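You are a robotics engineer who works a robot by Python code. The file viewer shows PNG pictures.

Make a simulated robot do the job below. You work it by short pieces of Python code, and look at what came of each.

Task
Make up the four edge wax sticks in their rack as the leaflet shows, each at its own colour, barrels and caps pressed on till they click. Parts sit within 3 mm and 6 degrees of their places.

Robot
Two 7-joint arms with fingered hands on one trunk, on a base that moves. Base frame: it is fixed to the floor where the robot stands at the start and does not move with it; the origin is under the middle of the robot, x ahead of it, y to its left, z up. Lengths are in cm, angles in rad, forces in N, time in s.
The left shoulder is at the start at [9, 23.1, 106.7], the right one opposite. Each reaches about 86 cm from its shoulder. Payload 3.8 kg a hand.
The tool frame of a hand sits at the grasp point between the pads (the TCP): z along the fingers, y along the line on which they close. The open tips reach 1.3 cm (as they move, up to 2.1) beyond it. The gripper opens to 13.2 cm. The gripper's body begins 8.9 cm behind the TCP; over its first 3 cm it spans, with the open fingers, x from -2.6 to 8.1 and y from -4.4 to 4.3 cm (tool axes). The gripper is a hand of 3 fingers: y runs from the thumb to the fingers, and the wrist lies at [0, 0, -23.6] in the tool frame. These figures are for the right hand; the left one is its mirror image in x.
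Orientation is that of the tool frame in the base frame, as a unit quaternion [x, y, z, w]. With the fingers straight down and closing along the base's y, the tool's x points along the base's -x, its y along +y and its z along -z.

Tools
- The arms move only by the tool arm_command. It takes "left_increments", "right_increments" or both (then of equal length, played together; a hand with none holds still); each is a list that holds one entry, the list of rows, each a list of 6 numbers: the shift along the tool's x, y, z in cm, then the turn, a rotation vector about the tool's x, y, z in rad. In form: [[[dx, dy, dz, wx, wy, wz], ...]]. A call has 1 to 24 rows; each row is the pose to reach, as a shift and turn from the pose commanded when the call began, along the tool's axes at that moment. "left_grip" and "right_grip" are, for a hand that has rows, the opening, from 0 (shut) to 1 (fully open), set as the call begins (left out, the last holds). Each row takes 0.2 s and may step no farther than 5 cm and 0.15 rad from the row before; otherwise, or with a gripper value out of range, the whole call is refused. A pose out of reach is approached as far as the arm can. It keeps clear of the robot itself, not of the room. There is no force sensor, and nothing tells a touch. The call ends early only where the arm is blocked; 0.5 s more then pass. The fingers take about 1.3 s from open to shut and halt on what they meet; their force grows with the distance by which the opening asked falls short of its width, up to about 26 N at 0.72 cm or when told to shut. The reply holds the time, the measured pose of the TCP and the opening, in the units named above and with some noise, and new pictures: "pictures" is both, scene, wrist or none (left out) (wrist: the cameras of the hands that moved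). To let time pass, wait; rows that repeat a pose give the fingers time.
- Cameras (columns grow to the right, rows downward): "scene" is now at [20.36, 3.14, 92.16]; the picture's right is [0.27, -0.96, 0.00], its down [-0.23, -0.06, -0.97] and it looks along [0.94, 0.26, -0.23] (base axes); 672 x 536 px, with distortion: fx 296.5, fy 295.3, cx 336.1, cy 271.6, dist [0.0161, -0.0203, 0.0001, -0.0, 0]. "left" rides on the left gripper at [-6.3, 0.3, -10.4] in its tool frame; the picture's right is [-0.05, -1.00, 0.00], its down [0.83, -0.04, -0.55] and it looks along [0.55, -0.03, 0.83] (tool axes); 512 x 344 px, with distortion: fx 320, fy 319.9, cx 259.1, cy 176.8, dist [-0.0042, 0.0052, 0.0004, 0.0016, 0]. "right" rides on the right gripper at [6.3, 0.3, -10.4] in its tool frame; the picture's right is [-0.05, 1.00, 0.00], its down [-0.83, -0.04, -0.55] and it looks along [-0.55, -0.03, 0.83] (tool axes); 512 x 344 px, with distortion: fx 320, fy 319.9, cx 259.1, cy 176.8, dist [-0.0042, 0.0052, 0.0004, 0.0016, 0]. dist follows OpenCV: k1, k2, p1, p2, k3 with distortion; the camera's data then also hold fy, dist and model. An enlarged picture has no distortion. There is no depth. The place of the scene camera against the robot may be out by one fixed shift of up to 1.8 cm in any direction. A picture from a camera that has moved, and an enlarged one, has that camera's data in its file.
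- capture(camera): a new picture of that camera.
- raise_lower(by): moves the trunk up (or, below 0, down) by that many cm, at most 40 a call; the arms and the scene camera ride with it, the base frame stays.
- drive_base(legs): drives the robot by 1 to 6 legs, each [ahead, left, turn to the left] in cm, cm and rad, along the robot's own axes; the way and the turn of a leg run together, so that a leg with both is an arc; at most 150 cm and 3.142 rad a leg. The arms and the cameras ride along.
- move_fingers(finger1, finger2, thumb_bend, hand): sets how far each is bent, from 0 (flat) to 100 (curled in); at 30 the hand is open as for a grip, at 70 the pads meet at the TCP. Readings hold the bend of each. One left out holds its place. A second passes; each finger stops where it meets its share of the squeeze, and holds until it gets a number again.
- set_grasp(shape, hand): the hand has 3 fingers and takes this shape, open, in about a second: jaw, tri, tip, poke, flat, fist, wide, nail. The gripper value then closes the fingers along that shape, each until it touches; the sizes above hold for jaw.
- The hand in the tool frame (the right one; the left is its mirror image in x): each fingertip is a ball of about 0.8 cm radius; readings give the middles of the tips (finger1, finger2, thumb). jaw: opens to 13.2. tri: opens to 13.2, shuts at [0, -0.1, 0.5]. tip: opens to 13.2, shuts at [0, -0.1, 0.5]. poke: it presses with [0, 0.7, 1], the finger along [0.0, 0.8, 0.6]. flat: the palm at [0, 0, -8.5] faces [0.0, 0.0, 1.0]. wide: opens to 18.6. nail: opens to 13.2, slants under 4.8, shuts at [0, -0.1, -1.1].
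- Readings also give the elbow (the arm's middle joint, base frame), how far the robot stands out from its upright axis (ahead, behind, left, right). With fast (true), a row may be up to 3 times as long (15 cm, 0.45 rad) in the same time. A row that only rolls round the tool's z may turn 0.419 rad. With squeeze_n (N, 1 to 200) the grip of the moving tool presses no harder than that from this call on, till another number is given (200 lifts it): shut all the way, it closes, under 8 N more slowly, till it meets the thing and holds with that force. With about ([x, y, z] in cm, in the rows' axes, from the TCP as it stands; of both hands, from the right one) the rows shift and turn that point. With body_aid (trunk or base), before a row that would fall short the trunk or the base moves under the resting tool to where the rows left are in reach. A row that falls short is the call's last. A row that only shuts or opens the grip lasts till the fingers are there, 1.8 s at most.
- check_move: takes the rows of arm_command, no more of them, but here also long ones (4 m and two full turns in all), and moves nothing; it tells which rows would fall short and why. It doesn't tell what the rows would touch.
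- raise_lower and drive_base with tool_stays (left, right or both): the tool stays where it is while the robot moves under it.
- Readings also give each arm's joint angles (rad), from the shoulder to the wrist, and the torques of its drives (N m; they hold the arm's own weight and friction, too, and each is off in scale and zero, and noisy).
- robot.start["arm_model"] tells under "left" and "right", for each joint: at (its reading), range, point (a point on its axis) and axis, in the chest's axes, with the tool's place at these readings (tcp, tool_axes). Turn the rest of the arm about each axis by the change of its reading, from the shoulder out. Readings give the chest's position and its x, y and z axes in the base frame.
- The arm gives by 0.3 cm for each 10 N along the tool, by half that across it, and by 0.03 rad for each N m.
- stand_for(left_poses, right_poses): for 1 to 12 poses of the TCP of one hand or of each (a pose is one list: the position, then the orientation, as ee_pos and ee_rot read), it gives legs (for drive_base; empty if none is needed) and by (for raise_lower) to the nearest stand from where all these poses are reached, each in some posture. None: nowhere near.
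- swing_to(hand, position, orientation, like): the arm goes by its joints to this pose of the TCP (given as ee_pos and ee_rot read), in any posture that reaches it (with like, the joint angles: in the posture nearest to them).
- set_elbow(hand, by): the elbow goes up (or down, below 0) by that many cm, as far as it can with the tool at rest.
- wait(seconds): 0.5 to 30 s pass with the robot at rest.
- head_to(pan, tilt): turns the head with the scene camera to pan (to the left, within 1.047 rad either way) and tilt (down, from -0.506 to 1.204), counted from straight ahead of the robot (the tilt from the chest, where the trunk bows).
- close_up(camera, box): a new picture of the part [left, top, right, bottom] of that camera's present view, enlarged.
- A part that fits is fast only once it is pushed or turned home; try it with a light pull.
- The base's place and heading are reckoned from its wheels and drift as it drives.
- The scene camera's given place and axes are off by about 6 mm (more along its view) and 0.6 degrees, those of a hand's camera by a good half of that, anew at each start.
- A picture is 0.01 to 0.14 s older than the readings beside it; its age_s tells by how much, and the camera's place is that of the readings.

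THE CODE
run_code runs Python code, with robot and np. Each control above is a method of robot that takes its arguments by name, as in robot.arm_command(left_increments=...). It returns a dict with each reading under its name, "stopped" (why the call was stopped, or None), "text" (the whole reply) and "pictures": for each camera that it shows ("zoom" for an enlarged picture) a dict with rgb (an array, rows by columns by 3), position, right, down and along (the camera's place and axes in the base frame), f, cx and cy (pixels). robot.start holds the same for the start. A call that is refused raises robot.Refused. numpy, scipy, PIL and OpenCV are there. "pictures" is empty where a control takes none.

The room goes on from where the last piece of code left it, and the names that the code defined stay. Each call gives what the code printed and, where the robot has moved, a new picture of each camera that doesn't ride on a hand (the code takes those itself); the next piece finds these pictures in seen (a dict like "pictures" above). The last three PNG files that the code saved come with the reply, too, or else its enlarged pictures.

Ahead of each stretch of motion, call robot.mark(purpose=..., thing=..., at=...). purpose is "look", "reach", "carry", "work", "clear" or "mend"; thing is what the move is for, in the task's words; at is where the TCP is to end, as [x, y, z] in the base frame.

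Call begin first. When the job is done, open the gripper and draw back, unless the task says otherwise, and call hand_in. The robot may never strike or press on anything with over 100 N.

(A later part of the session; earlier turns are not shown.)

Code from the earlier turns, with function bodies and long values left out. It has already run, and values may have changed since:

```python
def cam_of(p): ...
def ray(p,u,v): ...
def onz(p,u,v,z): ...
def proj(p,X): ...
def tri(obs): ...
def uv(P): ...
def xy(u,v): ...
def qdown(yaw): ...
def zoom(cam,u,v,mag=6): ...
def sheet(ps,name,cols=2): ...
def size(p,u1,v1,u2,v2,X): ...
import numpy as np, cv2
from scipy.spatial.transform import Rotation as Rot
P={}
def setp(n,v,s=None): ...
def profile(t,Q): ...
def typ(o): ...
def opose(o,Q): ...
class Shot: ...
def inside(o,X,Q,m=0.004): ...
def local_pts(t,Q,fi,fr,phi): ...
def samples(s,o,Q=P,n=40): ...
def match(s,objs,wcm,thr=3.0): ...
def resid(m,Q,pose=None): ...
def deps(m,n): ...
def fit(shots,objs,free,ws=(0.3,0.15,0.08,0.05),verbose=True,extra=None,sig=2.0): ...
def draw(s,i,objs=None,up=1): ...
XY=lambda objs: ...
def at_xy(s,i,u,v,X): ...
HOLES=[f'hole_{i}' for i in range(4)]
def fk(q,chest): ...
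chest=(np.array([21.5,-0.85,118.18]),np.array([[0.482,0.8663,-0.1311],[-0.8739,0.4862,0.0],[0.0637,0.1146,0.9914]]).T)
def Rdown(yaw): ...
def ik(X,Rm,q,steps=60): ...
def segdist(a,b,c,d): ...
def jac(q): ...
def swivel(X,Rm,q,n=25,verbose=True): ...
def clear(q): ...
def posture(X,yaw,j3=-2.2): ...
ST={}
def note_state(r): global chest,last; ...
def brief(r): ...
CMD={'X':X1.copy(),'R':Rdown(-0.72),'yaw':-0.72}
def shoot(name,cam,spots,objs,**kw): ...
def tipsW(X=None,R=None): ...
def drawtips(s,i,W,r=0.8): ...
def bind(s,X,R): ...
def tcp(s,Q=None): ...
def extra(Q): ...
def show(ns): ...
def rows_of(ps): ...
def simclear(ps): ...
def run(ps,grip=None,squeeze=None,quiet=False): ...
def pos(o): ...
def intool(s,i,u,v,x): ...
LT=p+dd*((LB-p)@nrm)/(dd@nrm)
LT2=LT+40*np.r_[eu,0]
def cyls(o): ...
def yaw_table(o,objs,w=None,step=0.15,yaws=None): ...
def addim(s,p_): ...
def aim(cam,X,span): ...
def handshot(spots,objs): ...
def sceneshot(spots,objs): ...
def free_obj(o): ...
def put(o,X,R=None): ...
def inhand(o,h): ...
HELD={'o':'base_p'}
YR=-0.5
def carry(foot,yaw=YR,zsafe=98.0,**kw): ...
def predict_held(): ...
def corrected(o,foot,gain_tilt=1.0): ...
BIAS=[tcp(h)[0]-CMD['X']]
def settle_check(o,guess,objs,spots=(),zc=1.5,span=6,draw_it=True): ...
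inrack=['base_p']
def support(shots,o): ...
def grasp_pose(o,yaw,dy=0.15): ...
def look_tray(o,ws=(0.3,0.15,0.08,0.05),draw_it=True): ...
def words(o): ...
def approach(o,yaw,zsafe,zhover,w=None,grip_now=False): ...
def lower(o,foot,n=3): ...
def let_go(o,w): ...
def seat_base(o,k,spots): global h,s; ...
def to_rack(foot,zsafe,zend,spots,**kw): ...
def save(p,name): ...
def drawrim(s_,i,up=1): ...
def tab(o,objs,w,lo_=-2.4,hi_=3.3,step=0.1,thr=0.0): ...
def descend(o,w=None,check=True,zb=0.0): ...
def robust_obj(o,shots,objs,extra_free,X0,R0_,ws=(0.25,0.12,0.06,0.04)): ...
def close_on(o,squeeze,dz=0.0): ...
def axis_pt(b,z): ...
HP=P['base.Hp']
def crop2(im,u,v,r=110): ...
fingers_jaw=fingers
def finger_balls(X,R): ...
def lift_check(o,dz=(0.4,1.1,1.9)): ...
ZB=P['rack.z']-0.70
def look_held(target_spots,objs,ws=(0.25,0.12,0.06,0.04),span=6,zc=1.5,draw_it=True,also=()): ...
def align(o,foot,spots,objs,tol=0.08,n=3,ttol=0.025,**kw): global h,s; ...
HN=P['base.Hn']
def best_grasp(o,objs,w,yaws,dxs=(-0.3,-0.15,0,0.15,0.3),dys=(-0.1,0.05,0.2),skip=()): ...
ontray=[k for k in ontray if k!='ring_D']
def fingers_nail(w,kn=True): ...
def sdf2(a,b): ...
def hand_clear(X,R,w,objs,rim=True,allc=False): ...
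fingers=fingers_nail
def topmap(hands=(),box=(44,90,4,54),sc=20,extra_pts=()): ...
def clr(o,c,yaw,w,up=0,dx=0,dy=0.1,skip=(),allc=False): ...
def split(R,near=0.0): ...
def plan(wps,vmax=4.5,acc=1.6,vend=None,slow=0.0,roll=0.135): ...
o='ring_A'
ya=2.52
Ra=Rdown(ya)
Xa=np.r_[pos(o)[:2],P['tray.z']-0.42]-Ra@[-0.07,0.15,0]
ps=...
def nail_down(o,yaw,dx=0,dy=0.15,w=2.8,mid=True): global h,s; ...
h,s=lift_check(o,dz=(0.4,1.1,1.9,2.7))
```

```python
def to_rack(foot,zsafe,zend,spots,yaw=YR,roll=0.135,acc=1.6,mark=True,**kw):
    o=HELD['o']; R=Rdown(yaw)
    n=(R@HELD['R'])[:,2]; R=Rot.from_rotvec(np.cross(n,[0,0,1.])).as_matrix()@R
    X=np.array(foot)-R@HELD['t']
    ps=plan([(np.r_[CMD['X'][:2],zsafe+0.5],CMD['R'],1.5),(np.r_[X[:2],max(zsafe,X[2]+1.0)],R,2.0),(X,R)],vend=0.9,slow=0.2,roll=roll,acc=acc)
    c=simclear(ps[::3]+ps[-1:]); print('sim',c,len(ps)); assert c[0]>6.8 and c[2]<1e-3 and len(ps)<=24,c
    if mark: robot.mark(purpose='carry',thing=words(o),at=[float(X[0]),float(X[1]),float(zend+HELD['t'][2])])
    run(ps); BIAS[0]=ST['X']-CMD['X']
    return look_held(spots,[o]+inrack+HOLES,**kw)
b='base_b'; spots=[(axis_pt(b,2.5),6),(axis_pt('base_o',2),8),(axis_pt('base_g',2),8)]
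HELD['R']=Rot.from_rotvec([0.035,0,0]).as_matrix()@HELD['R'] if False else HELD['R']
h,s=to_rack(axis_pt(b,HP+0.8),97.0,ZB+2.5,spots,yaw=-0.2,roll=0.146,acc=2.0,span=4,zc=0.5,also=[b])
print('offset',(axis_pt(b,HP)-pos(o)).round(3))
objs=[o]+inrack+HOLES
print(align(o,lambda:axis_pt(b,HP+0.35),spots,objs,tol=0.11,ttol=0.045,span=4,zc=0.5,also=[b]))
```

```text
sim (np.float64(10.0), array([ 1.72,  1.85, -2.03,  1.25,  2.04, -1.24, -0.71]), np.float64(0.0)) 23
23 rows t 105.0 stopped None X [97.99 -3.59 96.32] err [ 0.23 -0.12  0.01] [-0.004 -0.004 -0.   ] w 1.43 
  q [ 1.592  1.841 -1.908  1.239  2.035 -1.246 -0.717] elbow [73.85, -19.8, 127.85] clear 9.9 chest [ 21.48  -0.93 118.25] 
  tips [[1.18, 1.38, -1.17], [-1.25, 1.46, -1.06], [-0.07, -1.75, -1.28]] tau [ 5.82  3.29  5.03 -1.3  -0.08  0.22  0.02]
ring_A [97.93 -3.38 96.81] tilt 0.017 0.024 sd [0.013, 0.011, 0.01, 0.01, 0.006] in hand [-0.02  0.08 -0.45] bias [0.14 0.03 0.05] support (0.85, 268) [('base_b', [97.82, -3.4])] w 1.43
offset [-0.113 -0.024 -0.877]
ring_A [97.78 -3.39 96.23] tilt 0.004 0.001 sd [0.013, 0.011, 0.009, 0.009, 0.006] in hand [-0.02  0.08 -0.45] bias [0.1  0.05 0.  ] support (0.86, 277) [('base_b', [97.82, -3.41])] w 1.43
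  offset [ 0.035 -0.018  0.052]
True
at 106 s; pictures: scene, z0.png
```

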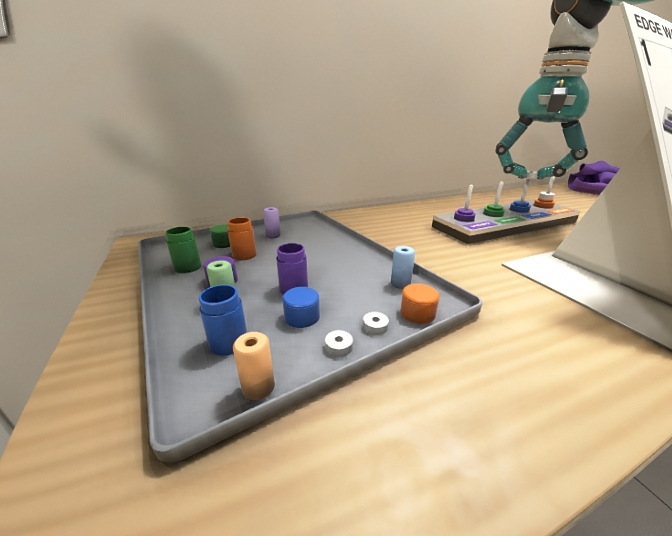

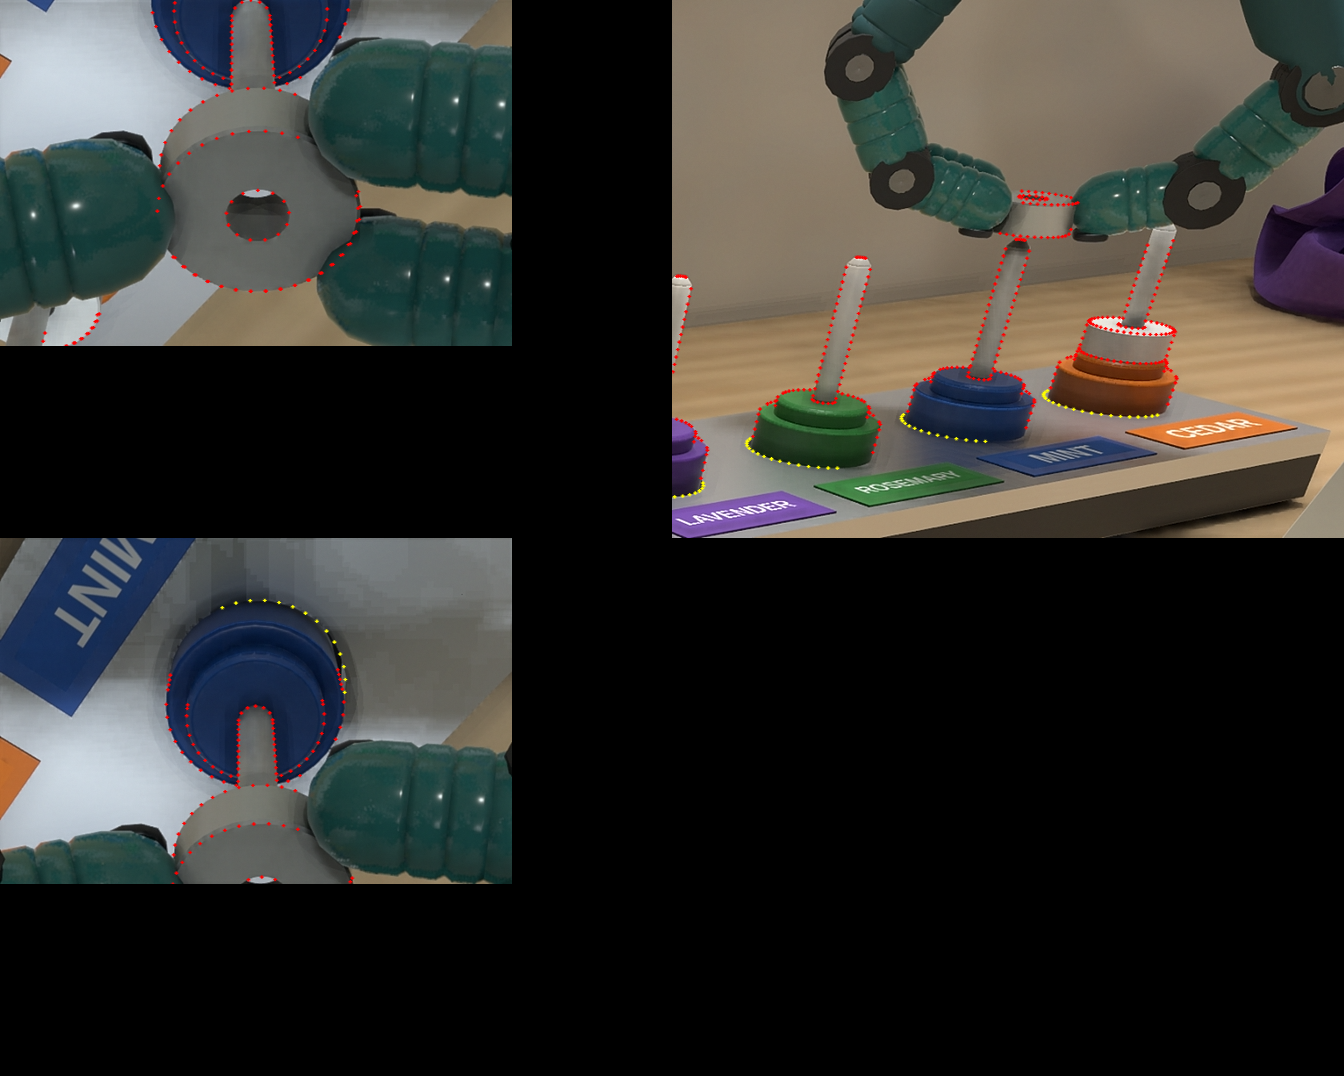

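```python
def thread(o,b,zfoot,first=1.0,v=1.1):
    "down along the part's axis: slowly through the mouth, then on to the foot height zfoot"
    X,R=corrected(o,np.r_[pos(b)[:2],zfoot],0); X0=CMD['X'].copy(); L=X0[2]-X[2]
    d=[0.2,0.55,first]; 
    n=max(1,int(np.ceil((L-first-0.3)/v))); d+=list(np.linspace(first,L-0.3,n+1)[1:])+[L]
    xy_=X0[:2]+0.7*(X[:2]-X0[:2])
    run([(np.r_[xy_,X0[2]-k],R) for k in d],quiet=True)
thread(o,b,ZB+HN+0.5)
h,s=look_held(spots,objs,span=4,zc=0.5,also=[b]); off=axis_pt(b,HN)-pos(o); print(off.round(2),clear(ST['q']))
assert np.linalg.norm(off[:2])<0.2 and off[2]>-1.0 and HELD['sup'][0]>0.65
let_go(o,3.3)
h,s=settle_check(o,axis_pt(b,HN),objs,[(axis_pt('base_o',2),8)],zc=0.5); inrack.append(o)
def jclr(o,c,yaw,w,up=0.1,dx=0,dy=0.2,skip=(),allc=False):
    global fingers
    fingers=fingers_jaw; R=Rdown(yaw); X=np.r_[c[:2],P['tray.z']+1.3+up]-R@[dx,dy,0]
    r_=hand_clear(X,R,w,[k for k in ontray if k!=o and k not in skip and np.linalg.norm(pos(k)[:2]-c[:2])<11],allc=allc); fingers=fingers_nail; return r_
for o_,sk in (('ring_B',()),('ring_C',()),('ring_B',('ring_C',)),('ring_C',('ring_B',))):
    T=sorted([(round(jclr(o_,pos(o_),y,2.7,dx=dx,skip=sk)[0],2),round(float(y),2),dx) for y in np.arange(-1.8,1.8,0.05) for dx in (-0.15,0,0.15)],reverse=True); print('jaw',o_,sk,T[:4])
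for o_,sk in (('ring_B',()),('ring_B',('ring_C',)),('ring_C',()),('ring_C',('ring_B',))):
    for d in (1.0,1.5,2.2,3.0):
        T=sorted([(round(clr(o_,pos(o_)+d*np.array([np.cos(a),np.sin(a),0]),y,2.8,skip=sk)[0],2),round(float(a),2),round(float(y),2)) for a in np.arange(-0.2,2.1,0.2) for y in np.arange(-1.8,1.8,0.1)],reverse=True); print('nail',o_,sk,d,T[:4])
```

```text
ring_A [97.66 -3.35 92.46] tilt -0.012 -0.017 sd [0.011, 0.009, 0.011, 0.01, 0.006] in hand [-0.03  0.07 -0.45] bias [-0.05  0.11  0.03] support (0.84, 313) [('base_b', [97.81, -3.38])] w 1.44
[ 0.15 -0.03 -0.53] 7.401368799836678
fit: n 1141 median |r| px 0.18 inliers 0.95
ring_A [97.85 -3.38 91.95] vs guess [0.04 0.   0.02] tilt 0.004 0.007
jaw ring_B () [(0.5, -0.05, 0.15), (0.44, -1.45, -0.15), (0.42, -0.1, 0.15), (0.41, -0.05, 0)]
jaw ring_C () [(0.63, 0.4, -0.15), (0.62, 0.35, 0), (0.54, 0.45, -0.15), (0.53, 0.3, 0)]
jaw ring_B ('ring_C',) [(0.5, -0.05, 0.15), (0.49, 0.0, 0), (0.46, 0.05, -0.15), (0.44, -1.45, -0.15)]
jaw ring_C ('ring_B',) [(0.87, 0.5, 0.15), (0.87, 0.45, 0), (0.83, 0.45, 0.15), (0.79, 0.8, 0.15)]
nail ring_B () 1.0 [(-0.11, 0.8, -1.5), (-0.12, 0.6, 1.1), (-0.13, 0.6, -1.5), (-0.14, 0.4, 1.2)]
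nail ring_B () 1.5 [(-0.1, 0.8, -1.4), (-0.11, 1.0, -1.3), (-0.11, 0.8, -1.3), (-0.11, 0.6, -1.3)]
nail ring_B () 2.2 [(0.36, 0.6, -1.3), (0.25, 0.8, -1.2), (0.23, 0.4, -1.3), (0.23, 0.4, -1.4)]
nail ring_B () 3.0 [(0.9, 0.4, -1.3), (0.88, 0.8, -0.9), (0.88, 0.8, -1.0), (0.87, 0.6, -1.1)]
nail ring_B ('ring_C',) 1.0 [(0.38, 1.2, 1.2), (0.31, 1.0, 1.2), (0.29, 1.4, 1.2), (0.26, 1.0, -1.7)]
nail ring_B ('ring_C',) 1.5 [(0.69, 1.4, 1.2), (0.63, 1.4, -1.8), (0.58, 1.6, -1.8), (0.56, 1.2, -1.8)]
nail ring_B ('ring_C',) 2.2 [(1.19, 1.6, -1.8), (0.93, 1.4, -1.8), (0.85, 1.8, -1.8), (0.83, 1.4, 1.3)]
nail ring_B ('ring_C',) 3.0 [(1.5, 1.6, -1.8), (1.41, 1.4, -1.6), (1.4, 1.2, -1.5), (1.37, 1.6, -1.7)]
nail ring_C () 1.0 [(-0.03, 2.0, 0.4), (-0.07, 1.6, 0.3), (-0.09, 1.4, 0.3), (-0.11, 1.8, 0.3)]
nail ring_C () 1.5 [(0.1, 0.4, 1.2), (0.08, 0.8, -1.7), (0.02, 0.6, -1.7), (0.02, 0.4, 1.3)]
nail ring_C () 2.2 [(0.64, 0.4, 1.2), (0.5, 0.4, 1.3), (0.37, 0.4, 1.1), (0.35, 0.2, 1.3)]
nail ring_C () 3.0 [(0.66, 0.2, 1.4), (0.61, 0.4, 1.5), (0.61, 0.4, -1.7), (0.61, 0.0, 1.3)]
nail ring_C ('ring_B',) 1.0 [(0.39, -0.2, 0.5), (0.32, -0.2, 0.9), (0.31, 0.8, 0.5), (0.31, 0.0, 0.5)]
nail ring_C ('ring_B',) 1.5 [(0.65, -0.2, 0.9), (0.61, 0.0, 1.0), (0.53, 0.0, 0.9), (0.49, -0.2, 1.0)]
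nail ring_C ('ring_B',) 2.2 [(0.79, 0.0, 1.1), (0.76, 0.2, -1.8), (0.69, 0.2, 1.2), (0.67, 0.0, 1.0)]
nail ring_C ('ring_B',) 3.0 [(1.27, 0.2, -1.8), (1.18, 0.2, -1.7), (1.17, 0.0, -1.8), (0.85, 0.2, -1.6)]
at 109 s; pictures: scene, z0.png
```

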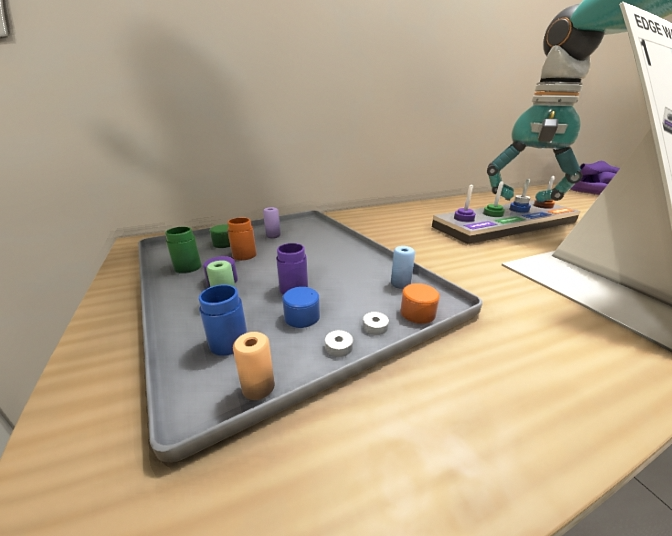

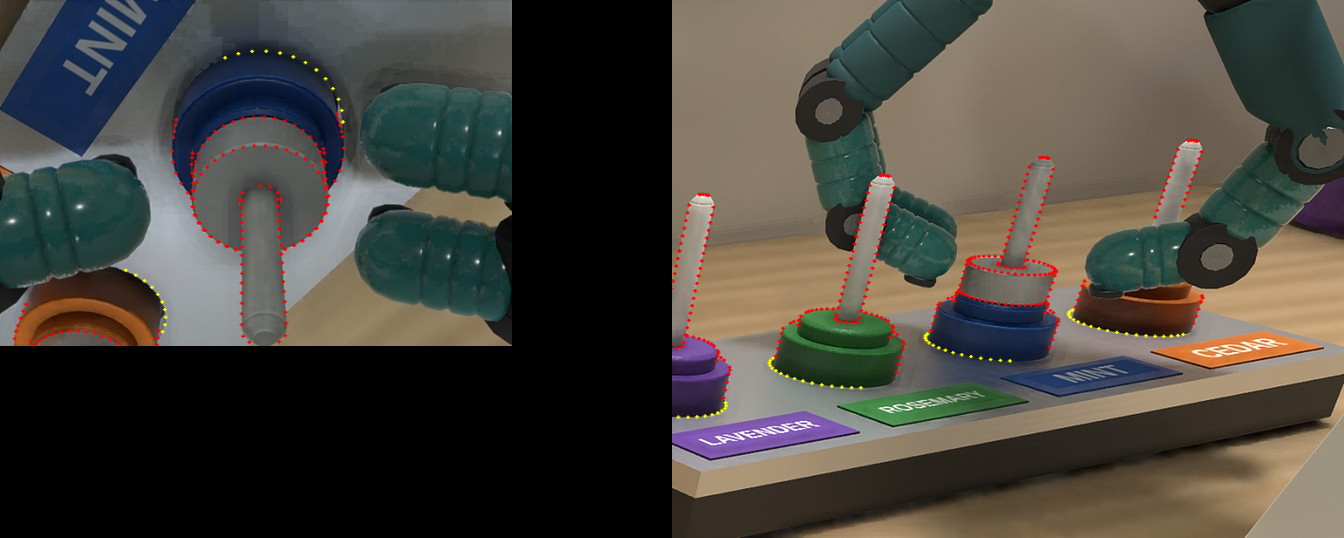

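```python
B0=pos('ring_B').copy(); Cc0=pos('ring_C').copy()
res=[]
for d in (3.5,4.5,5.5):
  for a in (0.35,0.5,0.65):
    for y1 in (-0.05,-0.3,-0.55,-0.8):
        B1=B0+d*np.array([np.cos(a),np.sin(a),0])
        c=min([jclr('ring_B',B0+(B1-B0)*t,-0.05+(y1+0.05)*t,1.6)[0] for t in np.linspace(0,1,9)]+[jclr('ring_B',B1,y1,2.9)[0]])
        n=max((clr('ring_B',B1,y,3.0)[0],round(float(y),2)) for y in np.arange(-1.3,0.1,0.1))
        res.append((round(c,2),round(n[0],2),n[1],d,a,y1))
res.sort(key=lambda r:-min(r[0],r[1])); print(res[:8])
d,a,y1=res[0][3:]; B1=B0+d*np.array([np.cos(a),np.sin(a),0]); P['ring_B.x'],P['ring_B.y']=B1[:2]
res2=[]
for d in (1.5,2.0,2.5,3.0):
  for a in (-0.3,-0.15,0,0.15):
    for y0 in (0.5,0.8):
        C1=Cc0+d*np.array([np.cos(a),np.sin(a),0])
        c=min([jclr('ring_C',Cc0,y0,2.8)[0]]+[jclr('ring_C',Cc0+(C1-Cc0)*t,y0,1.6)[0] for t in np.linspace(0,1,5)]+[jclr('ring_C',C1,y0,2.9)[0]])
        n=max((clr('ring_C',C1,y,2.9)[0],round(float(y),2)) for y in np.arange(0.3,1.6,0.05))
        res2.append((round(c,2),round(n[0],2),n[1],d,a,y0))
res2.sort(key=lambda r:-min(r[0],r[1])); print(res2[:8])
P['ring_B.x'],P['ring_B.y']=B0[:2]
```

```text
[(0.55, 1.16, -1.1, 3.5, 0.5, -0.8), (0.48, 1.08, -1.2, 3.5, 0.35, -0.8), (0.44, 1.83, -1.0, 4.5, 0.5, -0.8), (0.37, 1.21, -1.0, 3.5, 0.65, -0.8), (0.31, 1.16, -1.1, 3.5, 0.5, -0.55), (0.3, 1.6, -1.0, 4.5, 0.65, -0.8), (0.3, 1.88, -1.0, 5.5, 0.65, -0.8), (0.27, 2.21, -1.1, 5.5, 0.5, -0.8)]
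[(0.64, 0.56, 0.85, 1.5, -0.15, 0.8), (0.64, 0.5, 0.9, 1.5, -0.3, 0.8), (0.6, 0.43, 0.85, 1.5, 0, 0.8), (0.45, 0.31, 0.85, 2.0, -0.15, 0.8), (0.49, 0.29, 0.85, 1.5, 0.15, 0.8), (0.64, 0.26, 0.95, 2.0, -0.3, 0.8), (0.22, 0.34, 0.8, 2.0, 0, 0.8), (0.15, 0.1, 0.85, 2.5, -0.15, 0.8)]
at 109 s; pictures: none, as the robot has not moved
```

```python
o='ring_B'; yb=-0.05; Rb=Rdown(yb); Xb=np.r_[pos(o)[:2],P['tray.z']+1.38]-Rb@[0.1,0.2,0]
robot.mark(purpose='reach',thing='white ring',at=[float(v) for v in Xb])
ps=plan([(np.r_[CMD['X'][:2],98.5],CMD['R'],1.5),(np.r_[Xb[:2],98.5],Rb)]); print(simclear(ps[::2]+ps[-1:]))
run(ps)
r=robot.set_grasp(shape='jaw',hand='right'); note_state(r); fingers=fingers_jaw
run(plan([(np.r_[Xb[:2],94.8],Rb)],acc=0.35),grip=2.8/13.2); ST['yaw']=yb
h,s=look_tray(o)
```

```text
(np.float64(8.0), array([ 1.83,  1.51, -1.67,  2.33,  1.75, -1.29,  0.67]), np.float64(0.0))
14 rows t 112.1 stopped None X [60.54 16.82 98.54] err [-0.04  0.23  0.04] [-0.002 -0.002 -0.002] w 3.12 
  q [ 1.812  1.501 -1.663  2.314  1.744 -1.29   0.674] elbow [74.8, -8.36, 129.99] clear 13.2 chest [ 21.4   -1.   118.37] 
  tips [[1.23, 2.47, -1.0], [-1.22, 2.45, -1.07], [0.02, -2.55, -1.23]] tau [ 8.07  1.71  5.33 -0.12  0.15  0.3   0.03]
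7 rows t 115.0 stopped None X [60.57 16.56 94.77] err [-0.01 -0.03 -0.03] [-0.002  0.    -0.002] w 3.28 
  q [ 1.758  1.464 -1.73   2.318  1.641 -1.208  0.707] elbow [75.17, -7.08, 128.73] clear 11.1 chest [ 21.4   -0.98 118.35] 
  tips [[1.22, 2.28, 0.46], [-1.17, 2.26, 0.5], [0.06, -2.77, 0.49]] tau [8.53 2.48 4.98 0.03 0.04 0.18 0.01]
ring_B moved [-0. -0.] support (0.91, 360) bias [-0.01  0.07 -0.05] in tool [0.09 0.13 6.2 ]
at 115 s; pictures: scene, z0.png
```

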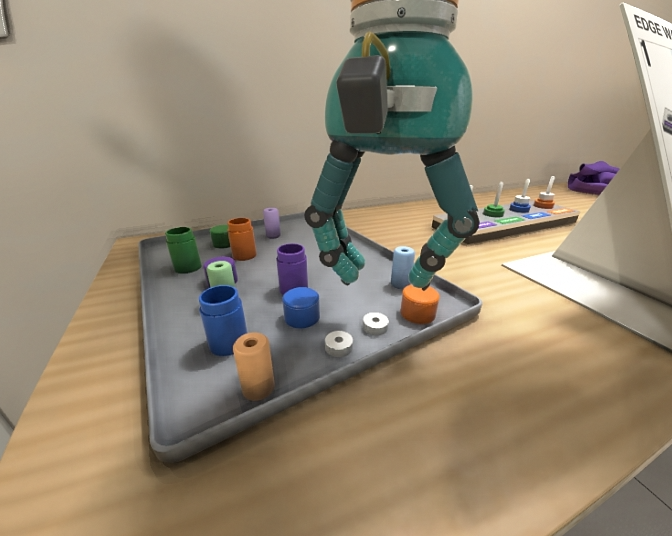

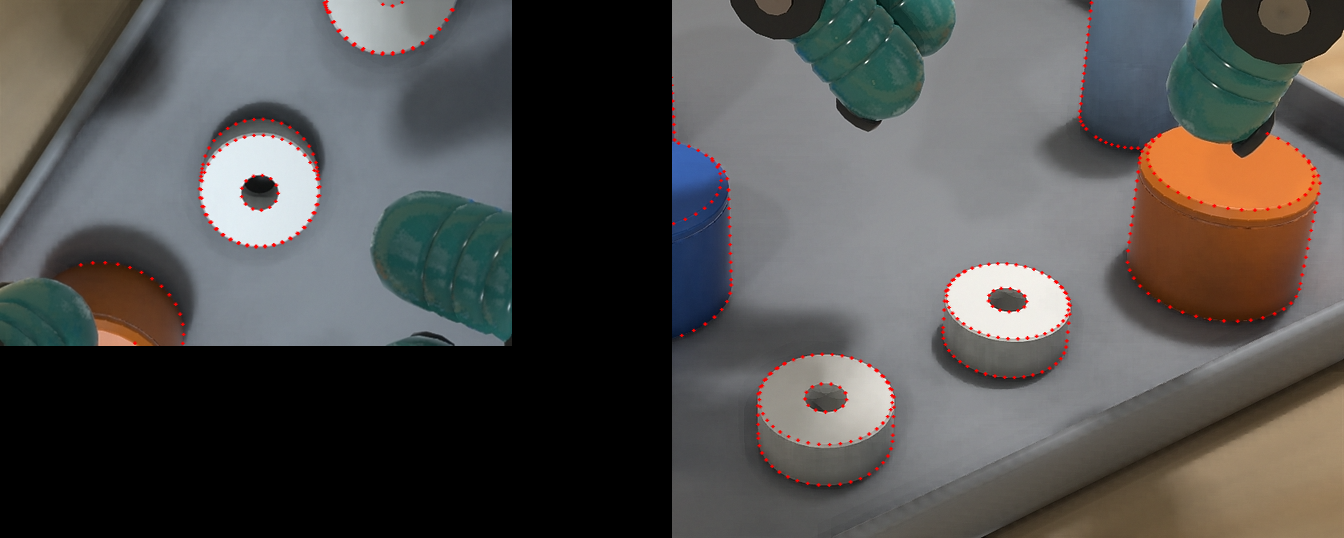

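```python
B1=B0+4.0*np.array([np.cos(0.5),np.sin(0.5),0]); C1=Cc0+1.6*np.array([np.cos(-0.15),np.sin(-0.15),0])
def parts_clear(q):
    x,_,p=fk(q,chest); f=(p[5]-p[4])/np.linalg.norm(p[5]-p[4]); u=(p[2]-p[1])/np.linalg.norm(p[2]-p[1])
    return [round(segdist(*a,LT,LT2),1) for a in ((p[4]-9.5*f,p[5]),(p[1],p[2]+22.6*u),(p[3],p[3]))]
q=ST['q'].copy()
for nm,X,y in [('jaw B',B0+[0,0,1.4],-0.05),('jaw B1',B1+[0,0,1.4],-0.8),('jaw C',Cc0+[0,0,1.4],0.8),('nail C1',C1+[0,0,-0.5],0.85),('up',C1+[0,0,9],0.85),('hole1',pos('hole_1')+[0,0,1.6],-0.3),('up',pos('hole_1')+[0,0,8],-0.3),('nail B1',B1+[0,0,-0.5],-1.0),('hole0',pos('hole_0')+[0,0,1.6],-0.5)]:
    q,e=ik(X,Rdown(y),q); print(nm,q.round(2),round(e,3),parts_clear(q))
```

```text
jaw B [ 1.67  1.4  -1.78  2.3   1.51 -1.12  0.76] 0.0 [np.float64(8.6), np.float64(13.9), np.float64(12.3)]
jaw B1 [ 1.66  1.41 -1.77  2.17  1.57 -1.12  1.36] 0.0 [np.float64(8.4), np.float64(13.7), np.float64(12.2)]
jaw C [ 1.7   1.26 -1.76  2.28  1.51 -1.14  0.04] 0.0 [np.float64(10.4), np.float64(12.9), np.float64(11.8)]
nail C1 [ 1.65  1.28 -1.79  2.25  1.47 -1.1  -0.06] 0.0 [np.float64(8.9), np.float64(12.2), np.float64(10.9)]
up [ 1.84  1.39 -1.69  2.28  1.73 -1.26 -0.15] 0.0 [np.float64(14.0), np.float64(16.4), np.float64(15.7)]
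hole1 [ 1.57  1.79 -1.91  1.43  1.96 -1.13 -0.38] 0.0 [np.float64(8.0), np.float64(19.7), np.float64(17.0)]
up [ 1.68  1.85 -1.84  1.43  1.92 -1.32 -0.37] 0.0 [np.float64(11.4), np.float64(21.4), np.float64(18.9)]
nail B1 [ 1.67  1.38 -1.85  2.15  1.53 -1.06  1.58] 0.0 [np.float64(8.1), np.float64(13.6), np.float64(12.0)]
hole0 [ 1.6   1.74 -1.87  1.56  1.88 -1.14  0.02] 0.0 [np.float64(8.3), np.float64(18.8), np.float64(16.3)]
at 115 s; pictures: none, as the robot has not moved
```

```python
def jaw_down(o,yaw,dx=0.0,dy=0.2,w=2.8):
    global h,s
    R=Rdown(yaw); X=np.r_[pos(o)[:2],P['tray.z']+1.38]-R@[dx,dy,0]
    run(plan([(X-BIAS[0]*[0.7,0.7,0.5],R)],acc=1.0,vmax=2.5,vend=0.6,slow=0.6),quiet=True)
    h,s=look_tray(o); X,Rt=tcp(h); print('  room',hand_clear(X,Rt,w,[k for k in ontray if k!=o],allc=True),ST['w'])
    t=Rt.T@(pos(o)-X); assert abs(t[0])<0.35 and abs(t[1]-dy)<0.4 and t[2]<1.6,t
def slide(o,dest,yaw):
    global h,s
    robot.mark(purpose='work',thing='white ring',at=[float(dest[0]),float(dest[1]),float(CMD['X'][2])])
    run([(CMD['X'],CMD['R'])],grip=0,squeeze=3,quiet=True); print('pinch',ST['w'],ST['tips'].tolist())
    t=CMD['R'].T@(pos(o)-CMD['X']); R=Rdown(yaw); X=np.array(dest)-R@t; X[2]=CMD['X'][2]
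    run(plan([(X,R)],acc=1.2,vmax=3.0,roll=0.12),quiet=True); print('slid',ST['w'])
    run([(CMD['X'],CMD['R'])],grip=2.8/13.2,quiet=True)
    P[o+'.x'],P[o+'.y']=dest[:2]; objs=list(ontray)
    h=handshot([(pos(o)+[0,0,0.5],6)],objs); s=sceneshot([(pos(o)+[0,0,1],10)],objs)
    fit([h,s],objs,XY([o])+h.names()+s.names(),ws=(0.45,0.3,0.15,0.08,0.05),verbose=False)
    print(o,pos(o).round(2),'support',support([h,s],o)); sheet([draw(h,0),draw(s,0)],'z1.png')
jaw_down(o,yb,dx=0.08)
slide(o,B1,-0.8)
```

```text
ring_B moved [-0. -0.] support (0.93, 441) bias [-0.06  0.12 -0.1 ] in tool [0.02 0.13 1.31]
  room [(0.42, 'rim'), (0.49, 'ring_C'), (0.66, 'cap_o')] 2.8
pinch 1.57 [[1.19, 1.65, 0.5], [-1.2, 1.65, 0.47], [0.04, -1.59, 0.4]]
slid 1.57
ring_B [63.94 18.62 88.55] support (0.91, 168)
at 121 s; pictures: scene, z0.png, z1.png
```

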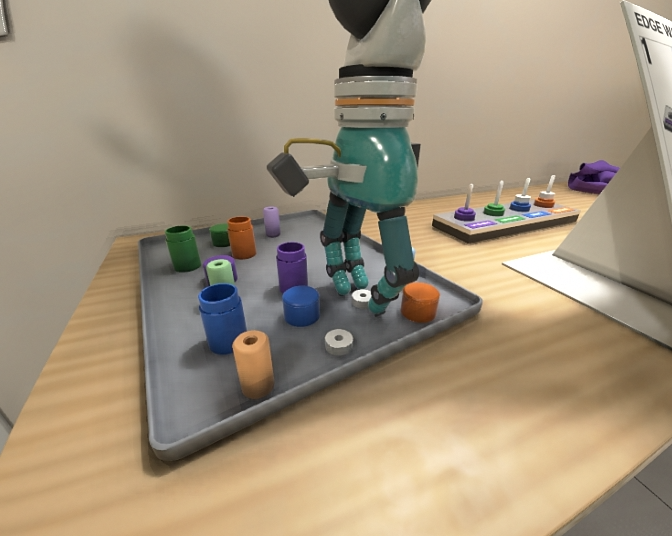

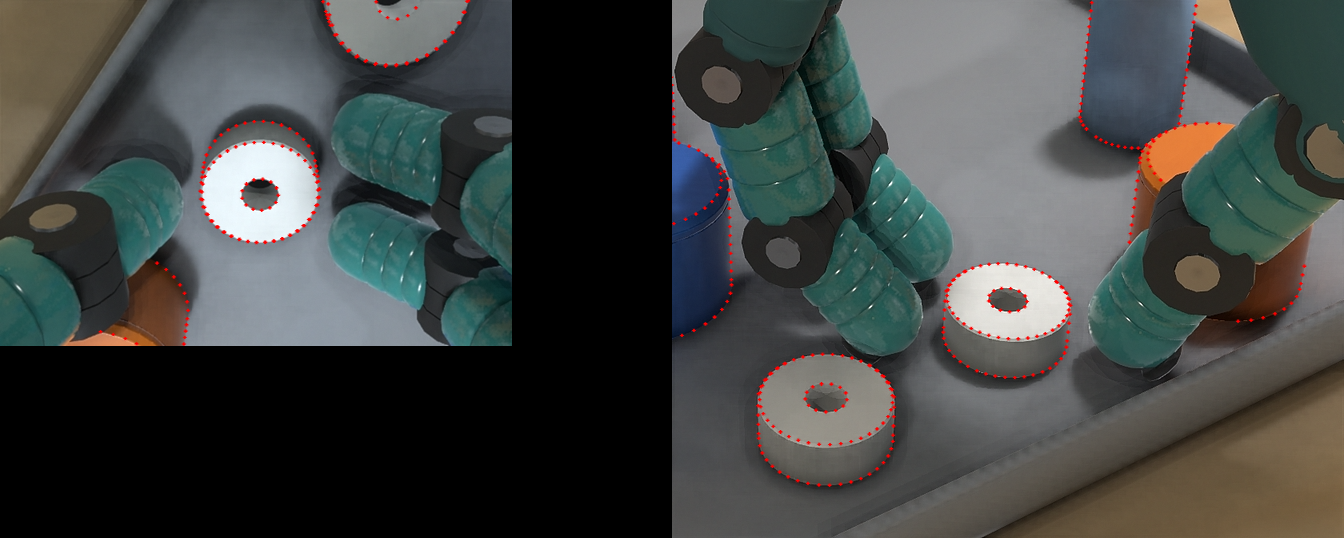

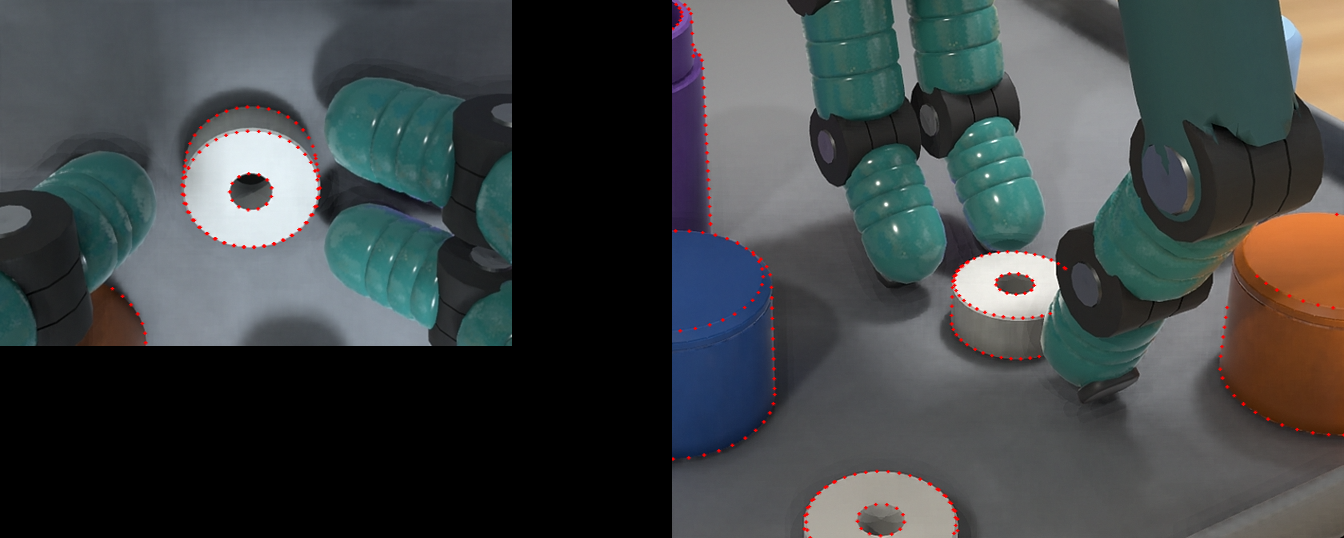

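```python
o='ring_C'; yc=0.5; Rc=Rdown(yc); Xc=np.r_[pos(o)[:2],P['tray.z']+1.38]-Rc@[0.05,0.2,0]
robot.mark(purpose='reach',thing='white ring',at=[float(v) for v in Xc])
ps=plan([(np.r_[CMD['X'][:2],95.3],CMD['R'],1.5),(np.r_[Xc[:2],95.3],Rc,1.5),(np.r_[Xc[:2],93.3],Rc)],roll=0.146)
print(len(ps),min(hand_clear(X,R,2.8,[k for k in ontray if k not in('ring_B',o)]) for X,R in ps))
assert min(hand_clear(X,R,2.8,[k for k in ontray if k not in('ring_B',o)]) for X,R in ps)[0]>0.4
run(ps); ST['yaw']=yc
h,s=look_tray(o)
jaw_down(o,yc,dx=0.05)
print([jclr(o,Cc0+(C1-Cc0)*t,0.5+0.35*t,1.6,allc=True)[0] for t in (0,0.3,0.6,1)],jclr(o,C1,0.85,2.9)); fingers=fingers_jaw
slide(o,C1,0.85)
print(sorted([(round(clr_,2),n,round(float(y),2)) for y in np.arange(0.4,1.4,0.05) for fingers in [fingers_nail] for clr_,n in [hand_clear(np.r_[pos(o)[:2],P['tray.z']-0.45]-Rdown(y)@[0,0.15,0],Rdown(y),2.8,[k for k in ontray if k!=o])]],reverse=True)[:3])
```

```text
13 (1.3063299119144398, 'cap_o')
13 rows t 124.0 stopped None X [57.13 19.32 93.25] err [-0.02  0.12 -0.05] [ 0.003 -0.003  0.001] w 2.77 
  q [ 1.703  1.309 -1.672  2.297  1.59  -1.21   0.3  ] elbow [75.09, -2.42, 127.1] clear 11.1 chest [ 21.36  -1.03 118.33] 
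  tips [[1.23, 2.22, 0.5], [-1.2, 2.17, 0.52], [-0.08, -2.26, 0.43]] tau [ 9.07  2.19  4.67  0.07 -0.07  0.28  0.03]
ring_C moved [0. 0.] support (0.91, 252) bias [-0.08 -0.01 -0.06] in tool [-0.03  0.17  4.7 ]
ring_C moved [0. 0.] support (0.91, 322) bias [ 0.04 -0.04 -0.  ] in tool [0.11 0.27 1.41]
  room [(0.88, 'core_o'), (1.02, 'cap_b'), (1.08, 'rim')] 2.77
[(0.98, 'core_o'), (0.99, 'cap_b'), (0.9, 'cap_b'), (0.82, 'cap_b')] (0.8619885944975869, 'cap_b')
pinch 1.48 [[1.21, 1.64, 0.47], [-1.23, 1.5, 0.61], [0.01, -1.58, 0.44]]
slid 1.4
ring_C [58.62 19.18 88.55] support (0.84, 171)
[(0.8, 'cap_b', 0.85), (0.73, 'ring_B', 0.9), (0.7, 'cap_b', 0.8)]
at 129 s; pictures: scene, z0.png, z1.png
```

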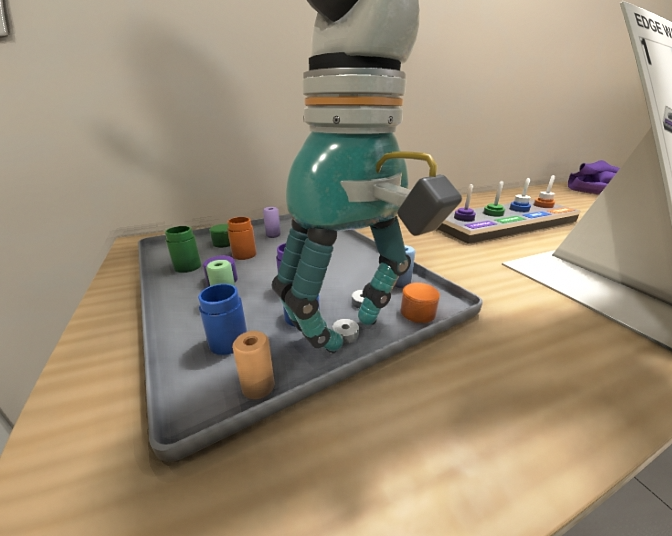

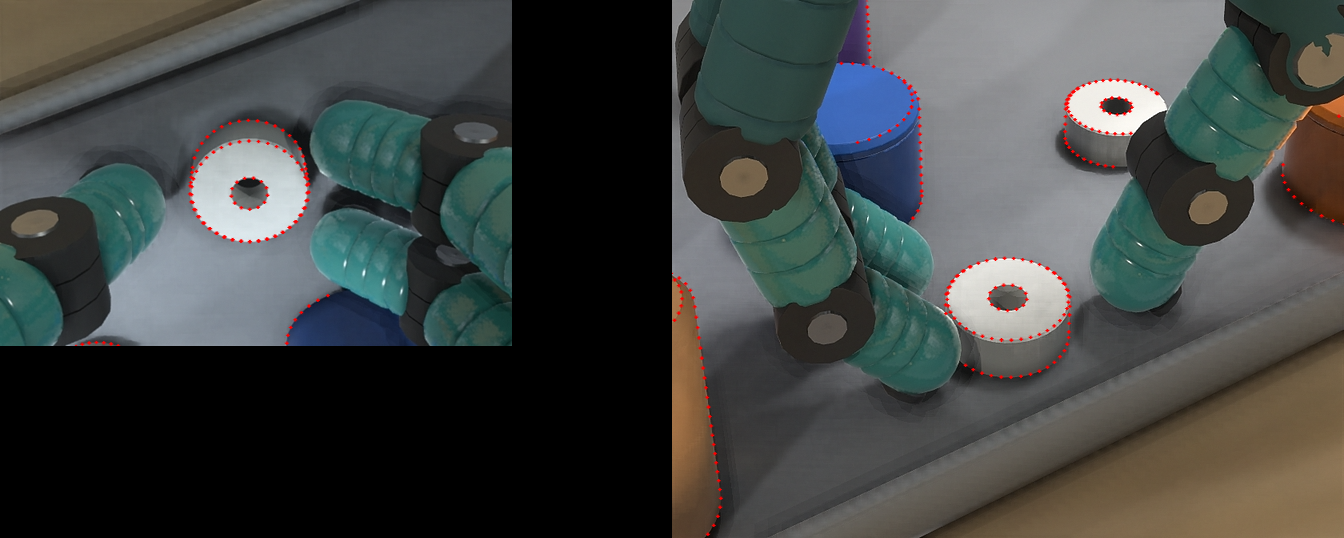

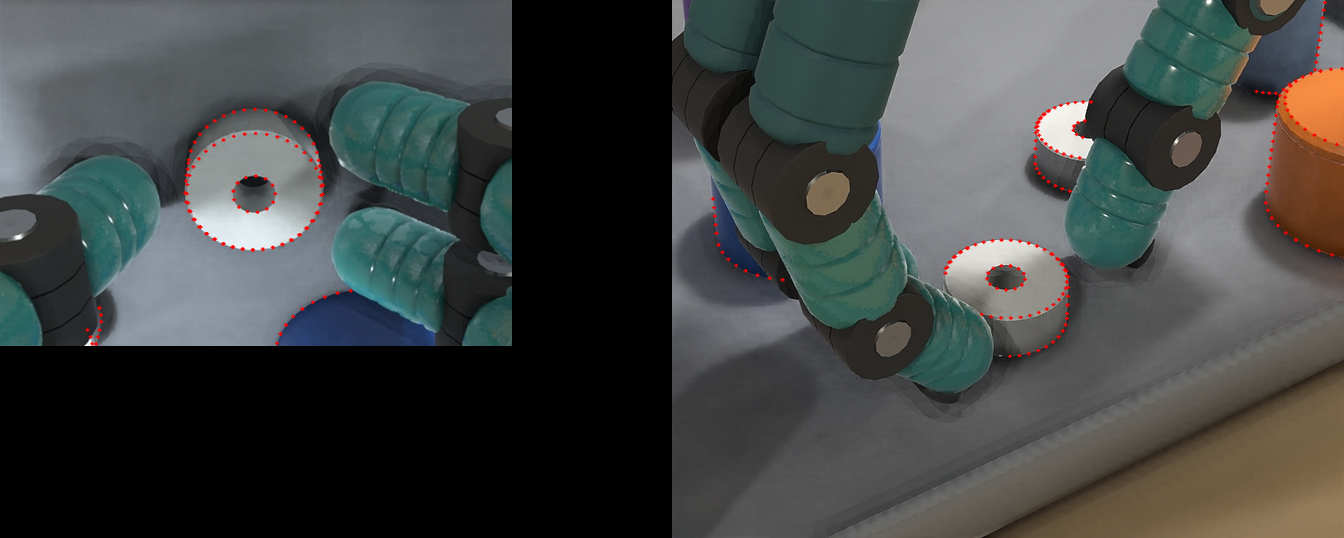

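```python
yc=0.85; Rc=Rdown(yc); Xc=np.r_[pos(o)[:2],P['tray.z']-0.45]-Rc@[0,0.15,0]
robot.mark(purpose='reach',thing='white ring',at=[float(v) for v in Xc])
run(plan([(np.r_[Xc[:2],96.0],Rc)]),quiet=True)
r=robot.set_grasp(shape='nail',hand='right'); note_state(r); fingers=fingers_nail
run(plan([(np.r_[Xc[:2],93.3],Rc)],acc=0.25),grip=2.9/13.2,squeeze=5); ST['yaw']=yc
h,s=look_tray(o)
nail_down(o,yc,w=2.9,mid=False)
```

```text
7 rows t 133.2 stopped None X [58.76 19.04 93.35] err [ 0.03 -0.04  0.05] [ 0.004 -0.    -0.003] w 4.22 
  q [ 1.716  1.354 -1.696  2.278  1.604 -1.199 -0.112] elbow [75.33, -3.62, 127.48] clear 11.0 chest [ 21.39  -0.97 118.21] 
  tips [[1.25, 2.34, -1.03], [-1.15, 2.29, -1.1], [0.0, -2.93, -1.22]] tau [ 9.43  2.37  5.05  0.24  0.06  0.16 -0.01]
ring_C moved [0.01 0.01] support (0.9, 312) bias [ 0.06 -0.02 -0.01] in tool [0.01 0.21 4.74]
ring_C moved [-0.   -0.01] support (0.86, 420) bias [-0.09 -0.03  0.09] in tool [-0.09  0.06 -0.36]
  room [(0.56, 'cap_o'), (0.61, 'core_o'), (0.97, 'cap_b')] tips [[1.25, 2.3, -1.11], [-1.15, 2.29, -1.1], [0.02, -2.35, -1.24]]
at 135 s; pictures: scene, z0.png
```

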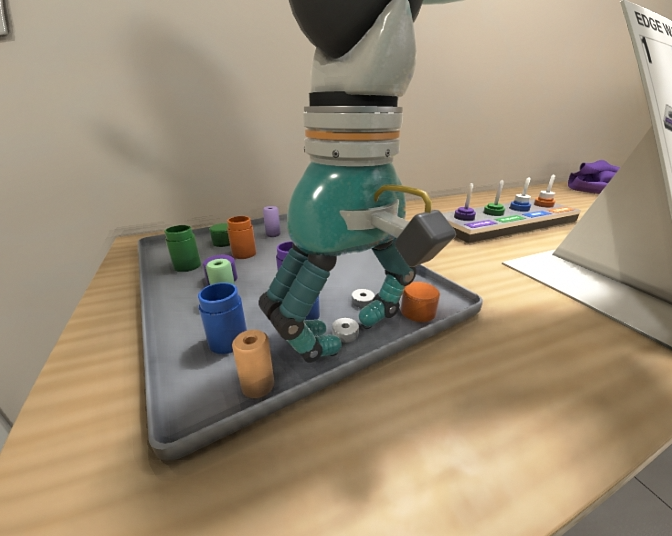

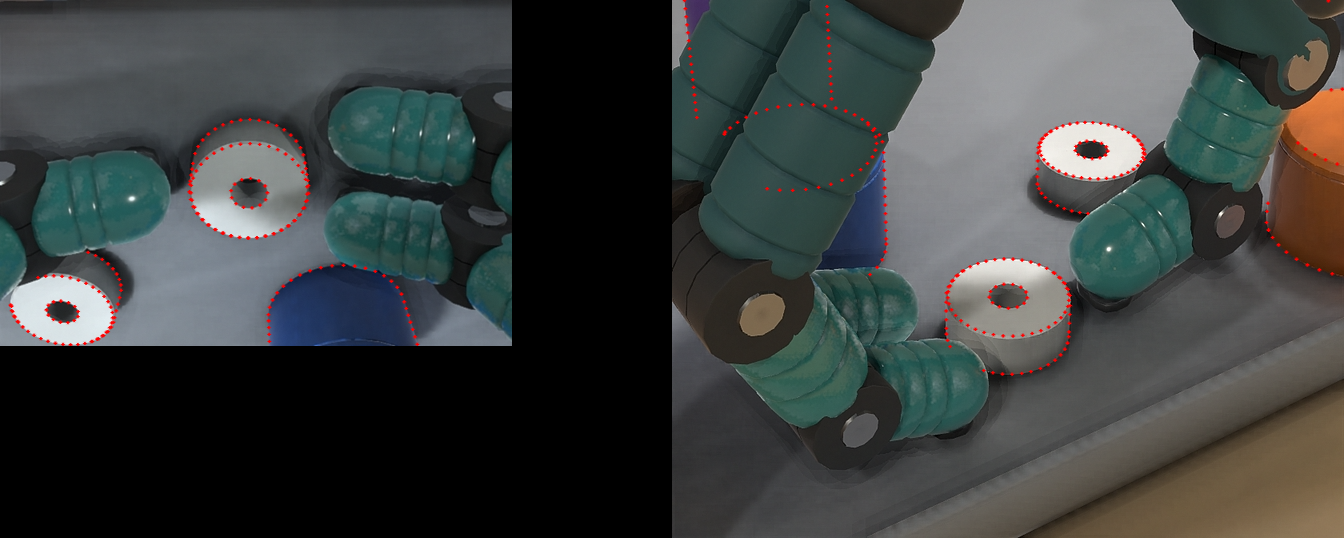

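```python
def nail_pick(o,b):
    global h,s
    zfloor=(tcp(h)[1].T@(pos(o)-tcp(h)[0]))[2]
    h,s=close_on(o,5,dz=-float(np.clip(zfloor+0.55,0.08,0.3)))
    robot.mark(purpose='carry',thing='white ring',at=[float(v) for v in axis_pt(b,2.2)])
    h,s=lift_check(o,dz=(0.4,1.1,1.9,2.7))
    assert 1.25<ST['w']<1.8 and -0.7<HELD['t'][2]<-0.3
b='base_g'; nail_pick(o,b)
spots=[(axis_pt(b,2.5),6),(axis_pt('base_b',2),8),(axis_pt('base_p',2),8)]
h,s=to_rack(axis_pt(b,HP+0.75),97.0,ZB+2.5,spots,yaw=-0.3,mark=False,span=4,zc=0.5,also=[b])
print('offset',(axis_pt(b,HP)-pos(o)).round(3))
objs=[o]+inrack+HOLES
print(align(o,lambda:axis_pt(b,HP+0.35),spots,objs,tol=0.11,ttol=0.045,span=4,zc=0.5,also=[b]))
```

```text
5 rows t 136.1 stopped None X [58.55 19.07 88.02] err [-0.15 -0.03  0.11] [ 0.004 -0.    -0.003] w 1.55 
  q [ 1.634  1.286 -1.765  2.251  1.461 -1.11  -0.054] elbow [75.34, -1.5, 125.18] clear 8.6 chest [ 21.41  -0.87 118.12] 
  tips [[1.24, 1.35, -1.12], [-1.21, 1.38, -1.13], [-0.09, -1.86, -1.29]] tau [ 8.24  3.33  3.99  0.93  0.05  0.17 -0.02]
held ring_C shift [ 0.03 -0.03  0.02] tilt -0.011 -0.021 in hand [-0.06 -0.01 -0.56] support (0.82, 272)
w 1.5 [[1.24, 1.35, -1.12], [-1.21, 1.38, -1.13], [-0.09, -1.86, -1.29]]
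after lift: in hand [-0.08 -0.01 -0.52] tilt -0.038 -0.024 support (0.75, 142)
sim (np.float64(9.2), array([ 1.61,  1.85, -1.84,  1.45,  1.94, -1.23, -0.38]), np.float64(0.0)) 13
13 rows t 140.5 stopped None X [93.8   1.74 96.14] err [0.02 0.12 0.02] [ 0.001  0.001 -0.001] w 1.49 
  q [ 1.494  1.847 -1.707  1.449  1.93  -1.244 -0.37 ] elbow [73.69, -19.61, 127.55] clear 9.9 chest [ 21.41  -0.89 118.14] 
  tips [[1.24, 1.35, -1.12], [-1.21, 1.38, -1.13], [0.0, -1.84, -1.33]] tau [ 6.09  4.47  5.89 -1.02 -0.05  0.28  0.  ]
ring_C [93.82  1.8  96.69] tilt -0.02 0.031 sd [0.013, 0.011, 0.008, 0.009, 0.005] in hand [-0.07  0.01 -0.53] bias [-0.02  0.2   0.04] support (0.89, 282) [('base_g', [93.84, 1.59])] w 1.49
offset [ 0.018 -0.212 -0.762]
ring_C [93.77  1.57 96.2 ] tilt 0.02 -0.005 sd [0.013, 0.01, 0.008, 0.008, 0.005] in hand [-0.06  0.   -0.52] bias [-0.08  0.19 -0.02] support (0.85, 330) [('base_g', [93.83, 1.58])] w 1.45
  offset [0.058 0.012 0.075]
True
at 141 s; pictures: scene, z1.png, z0.png
```

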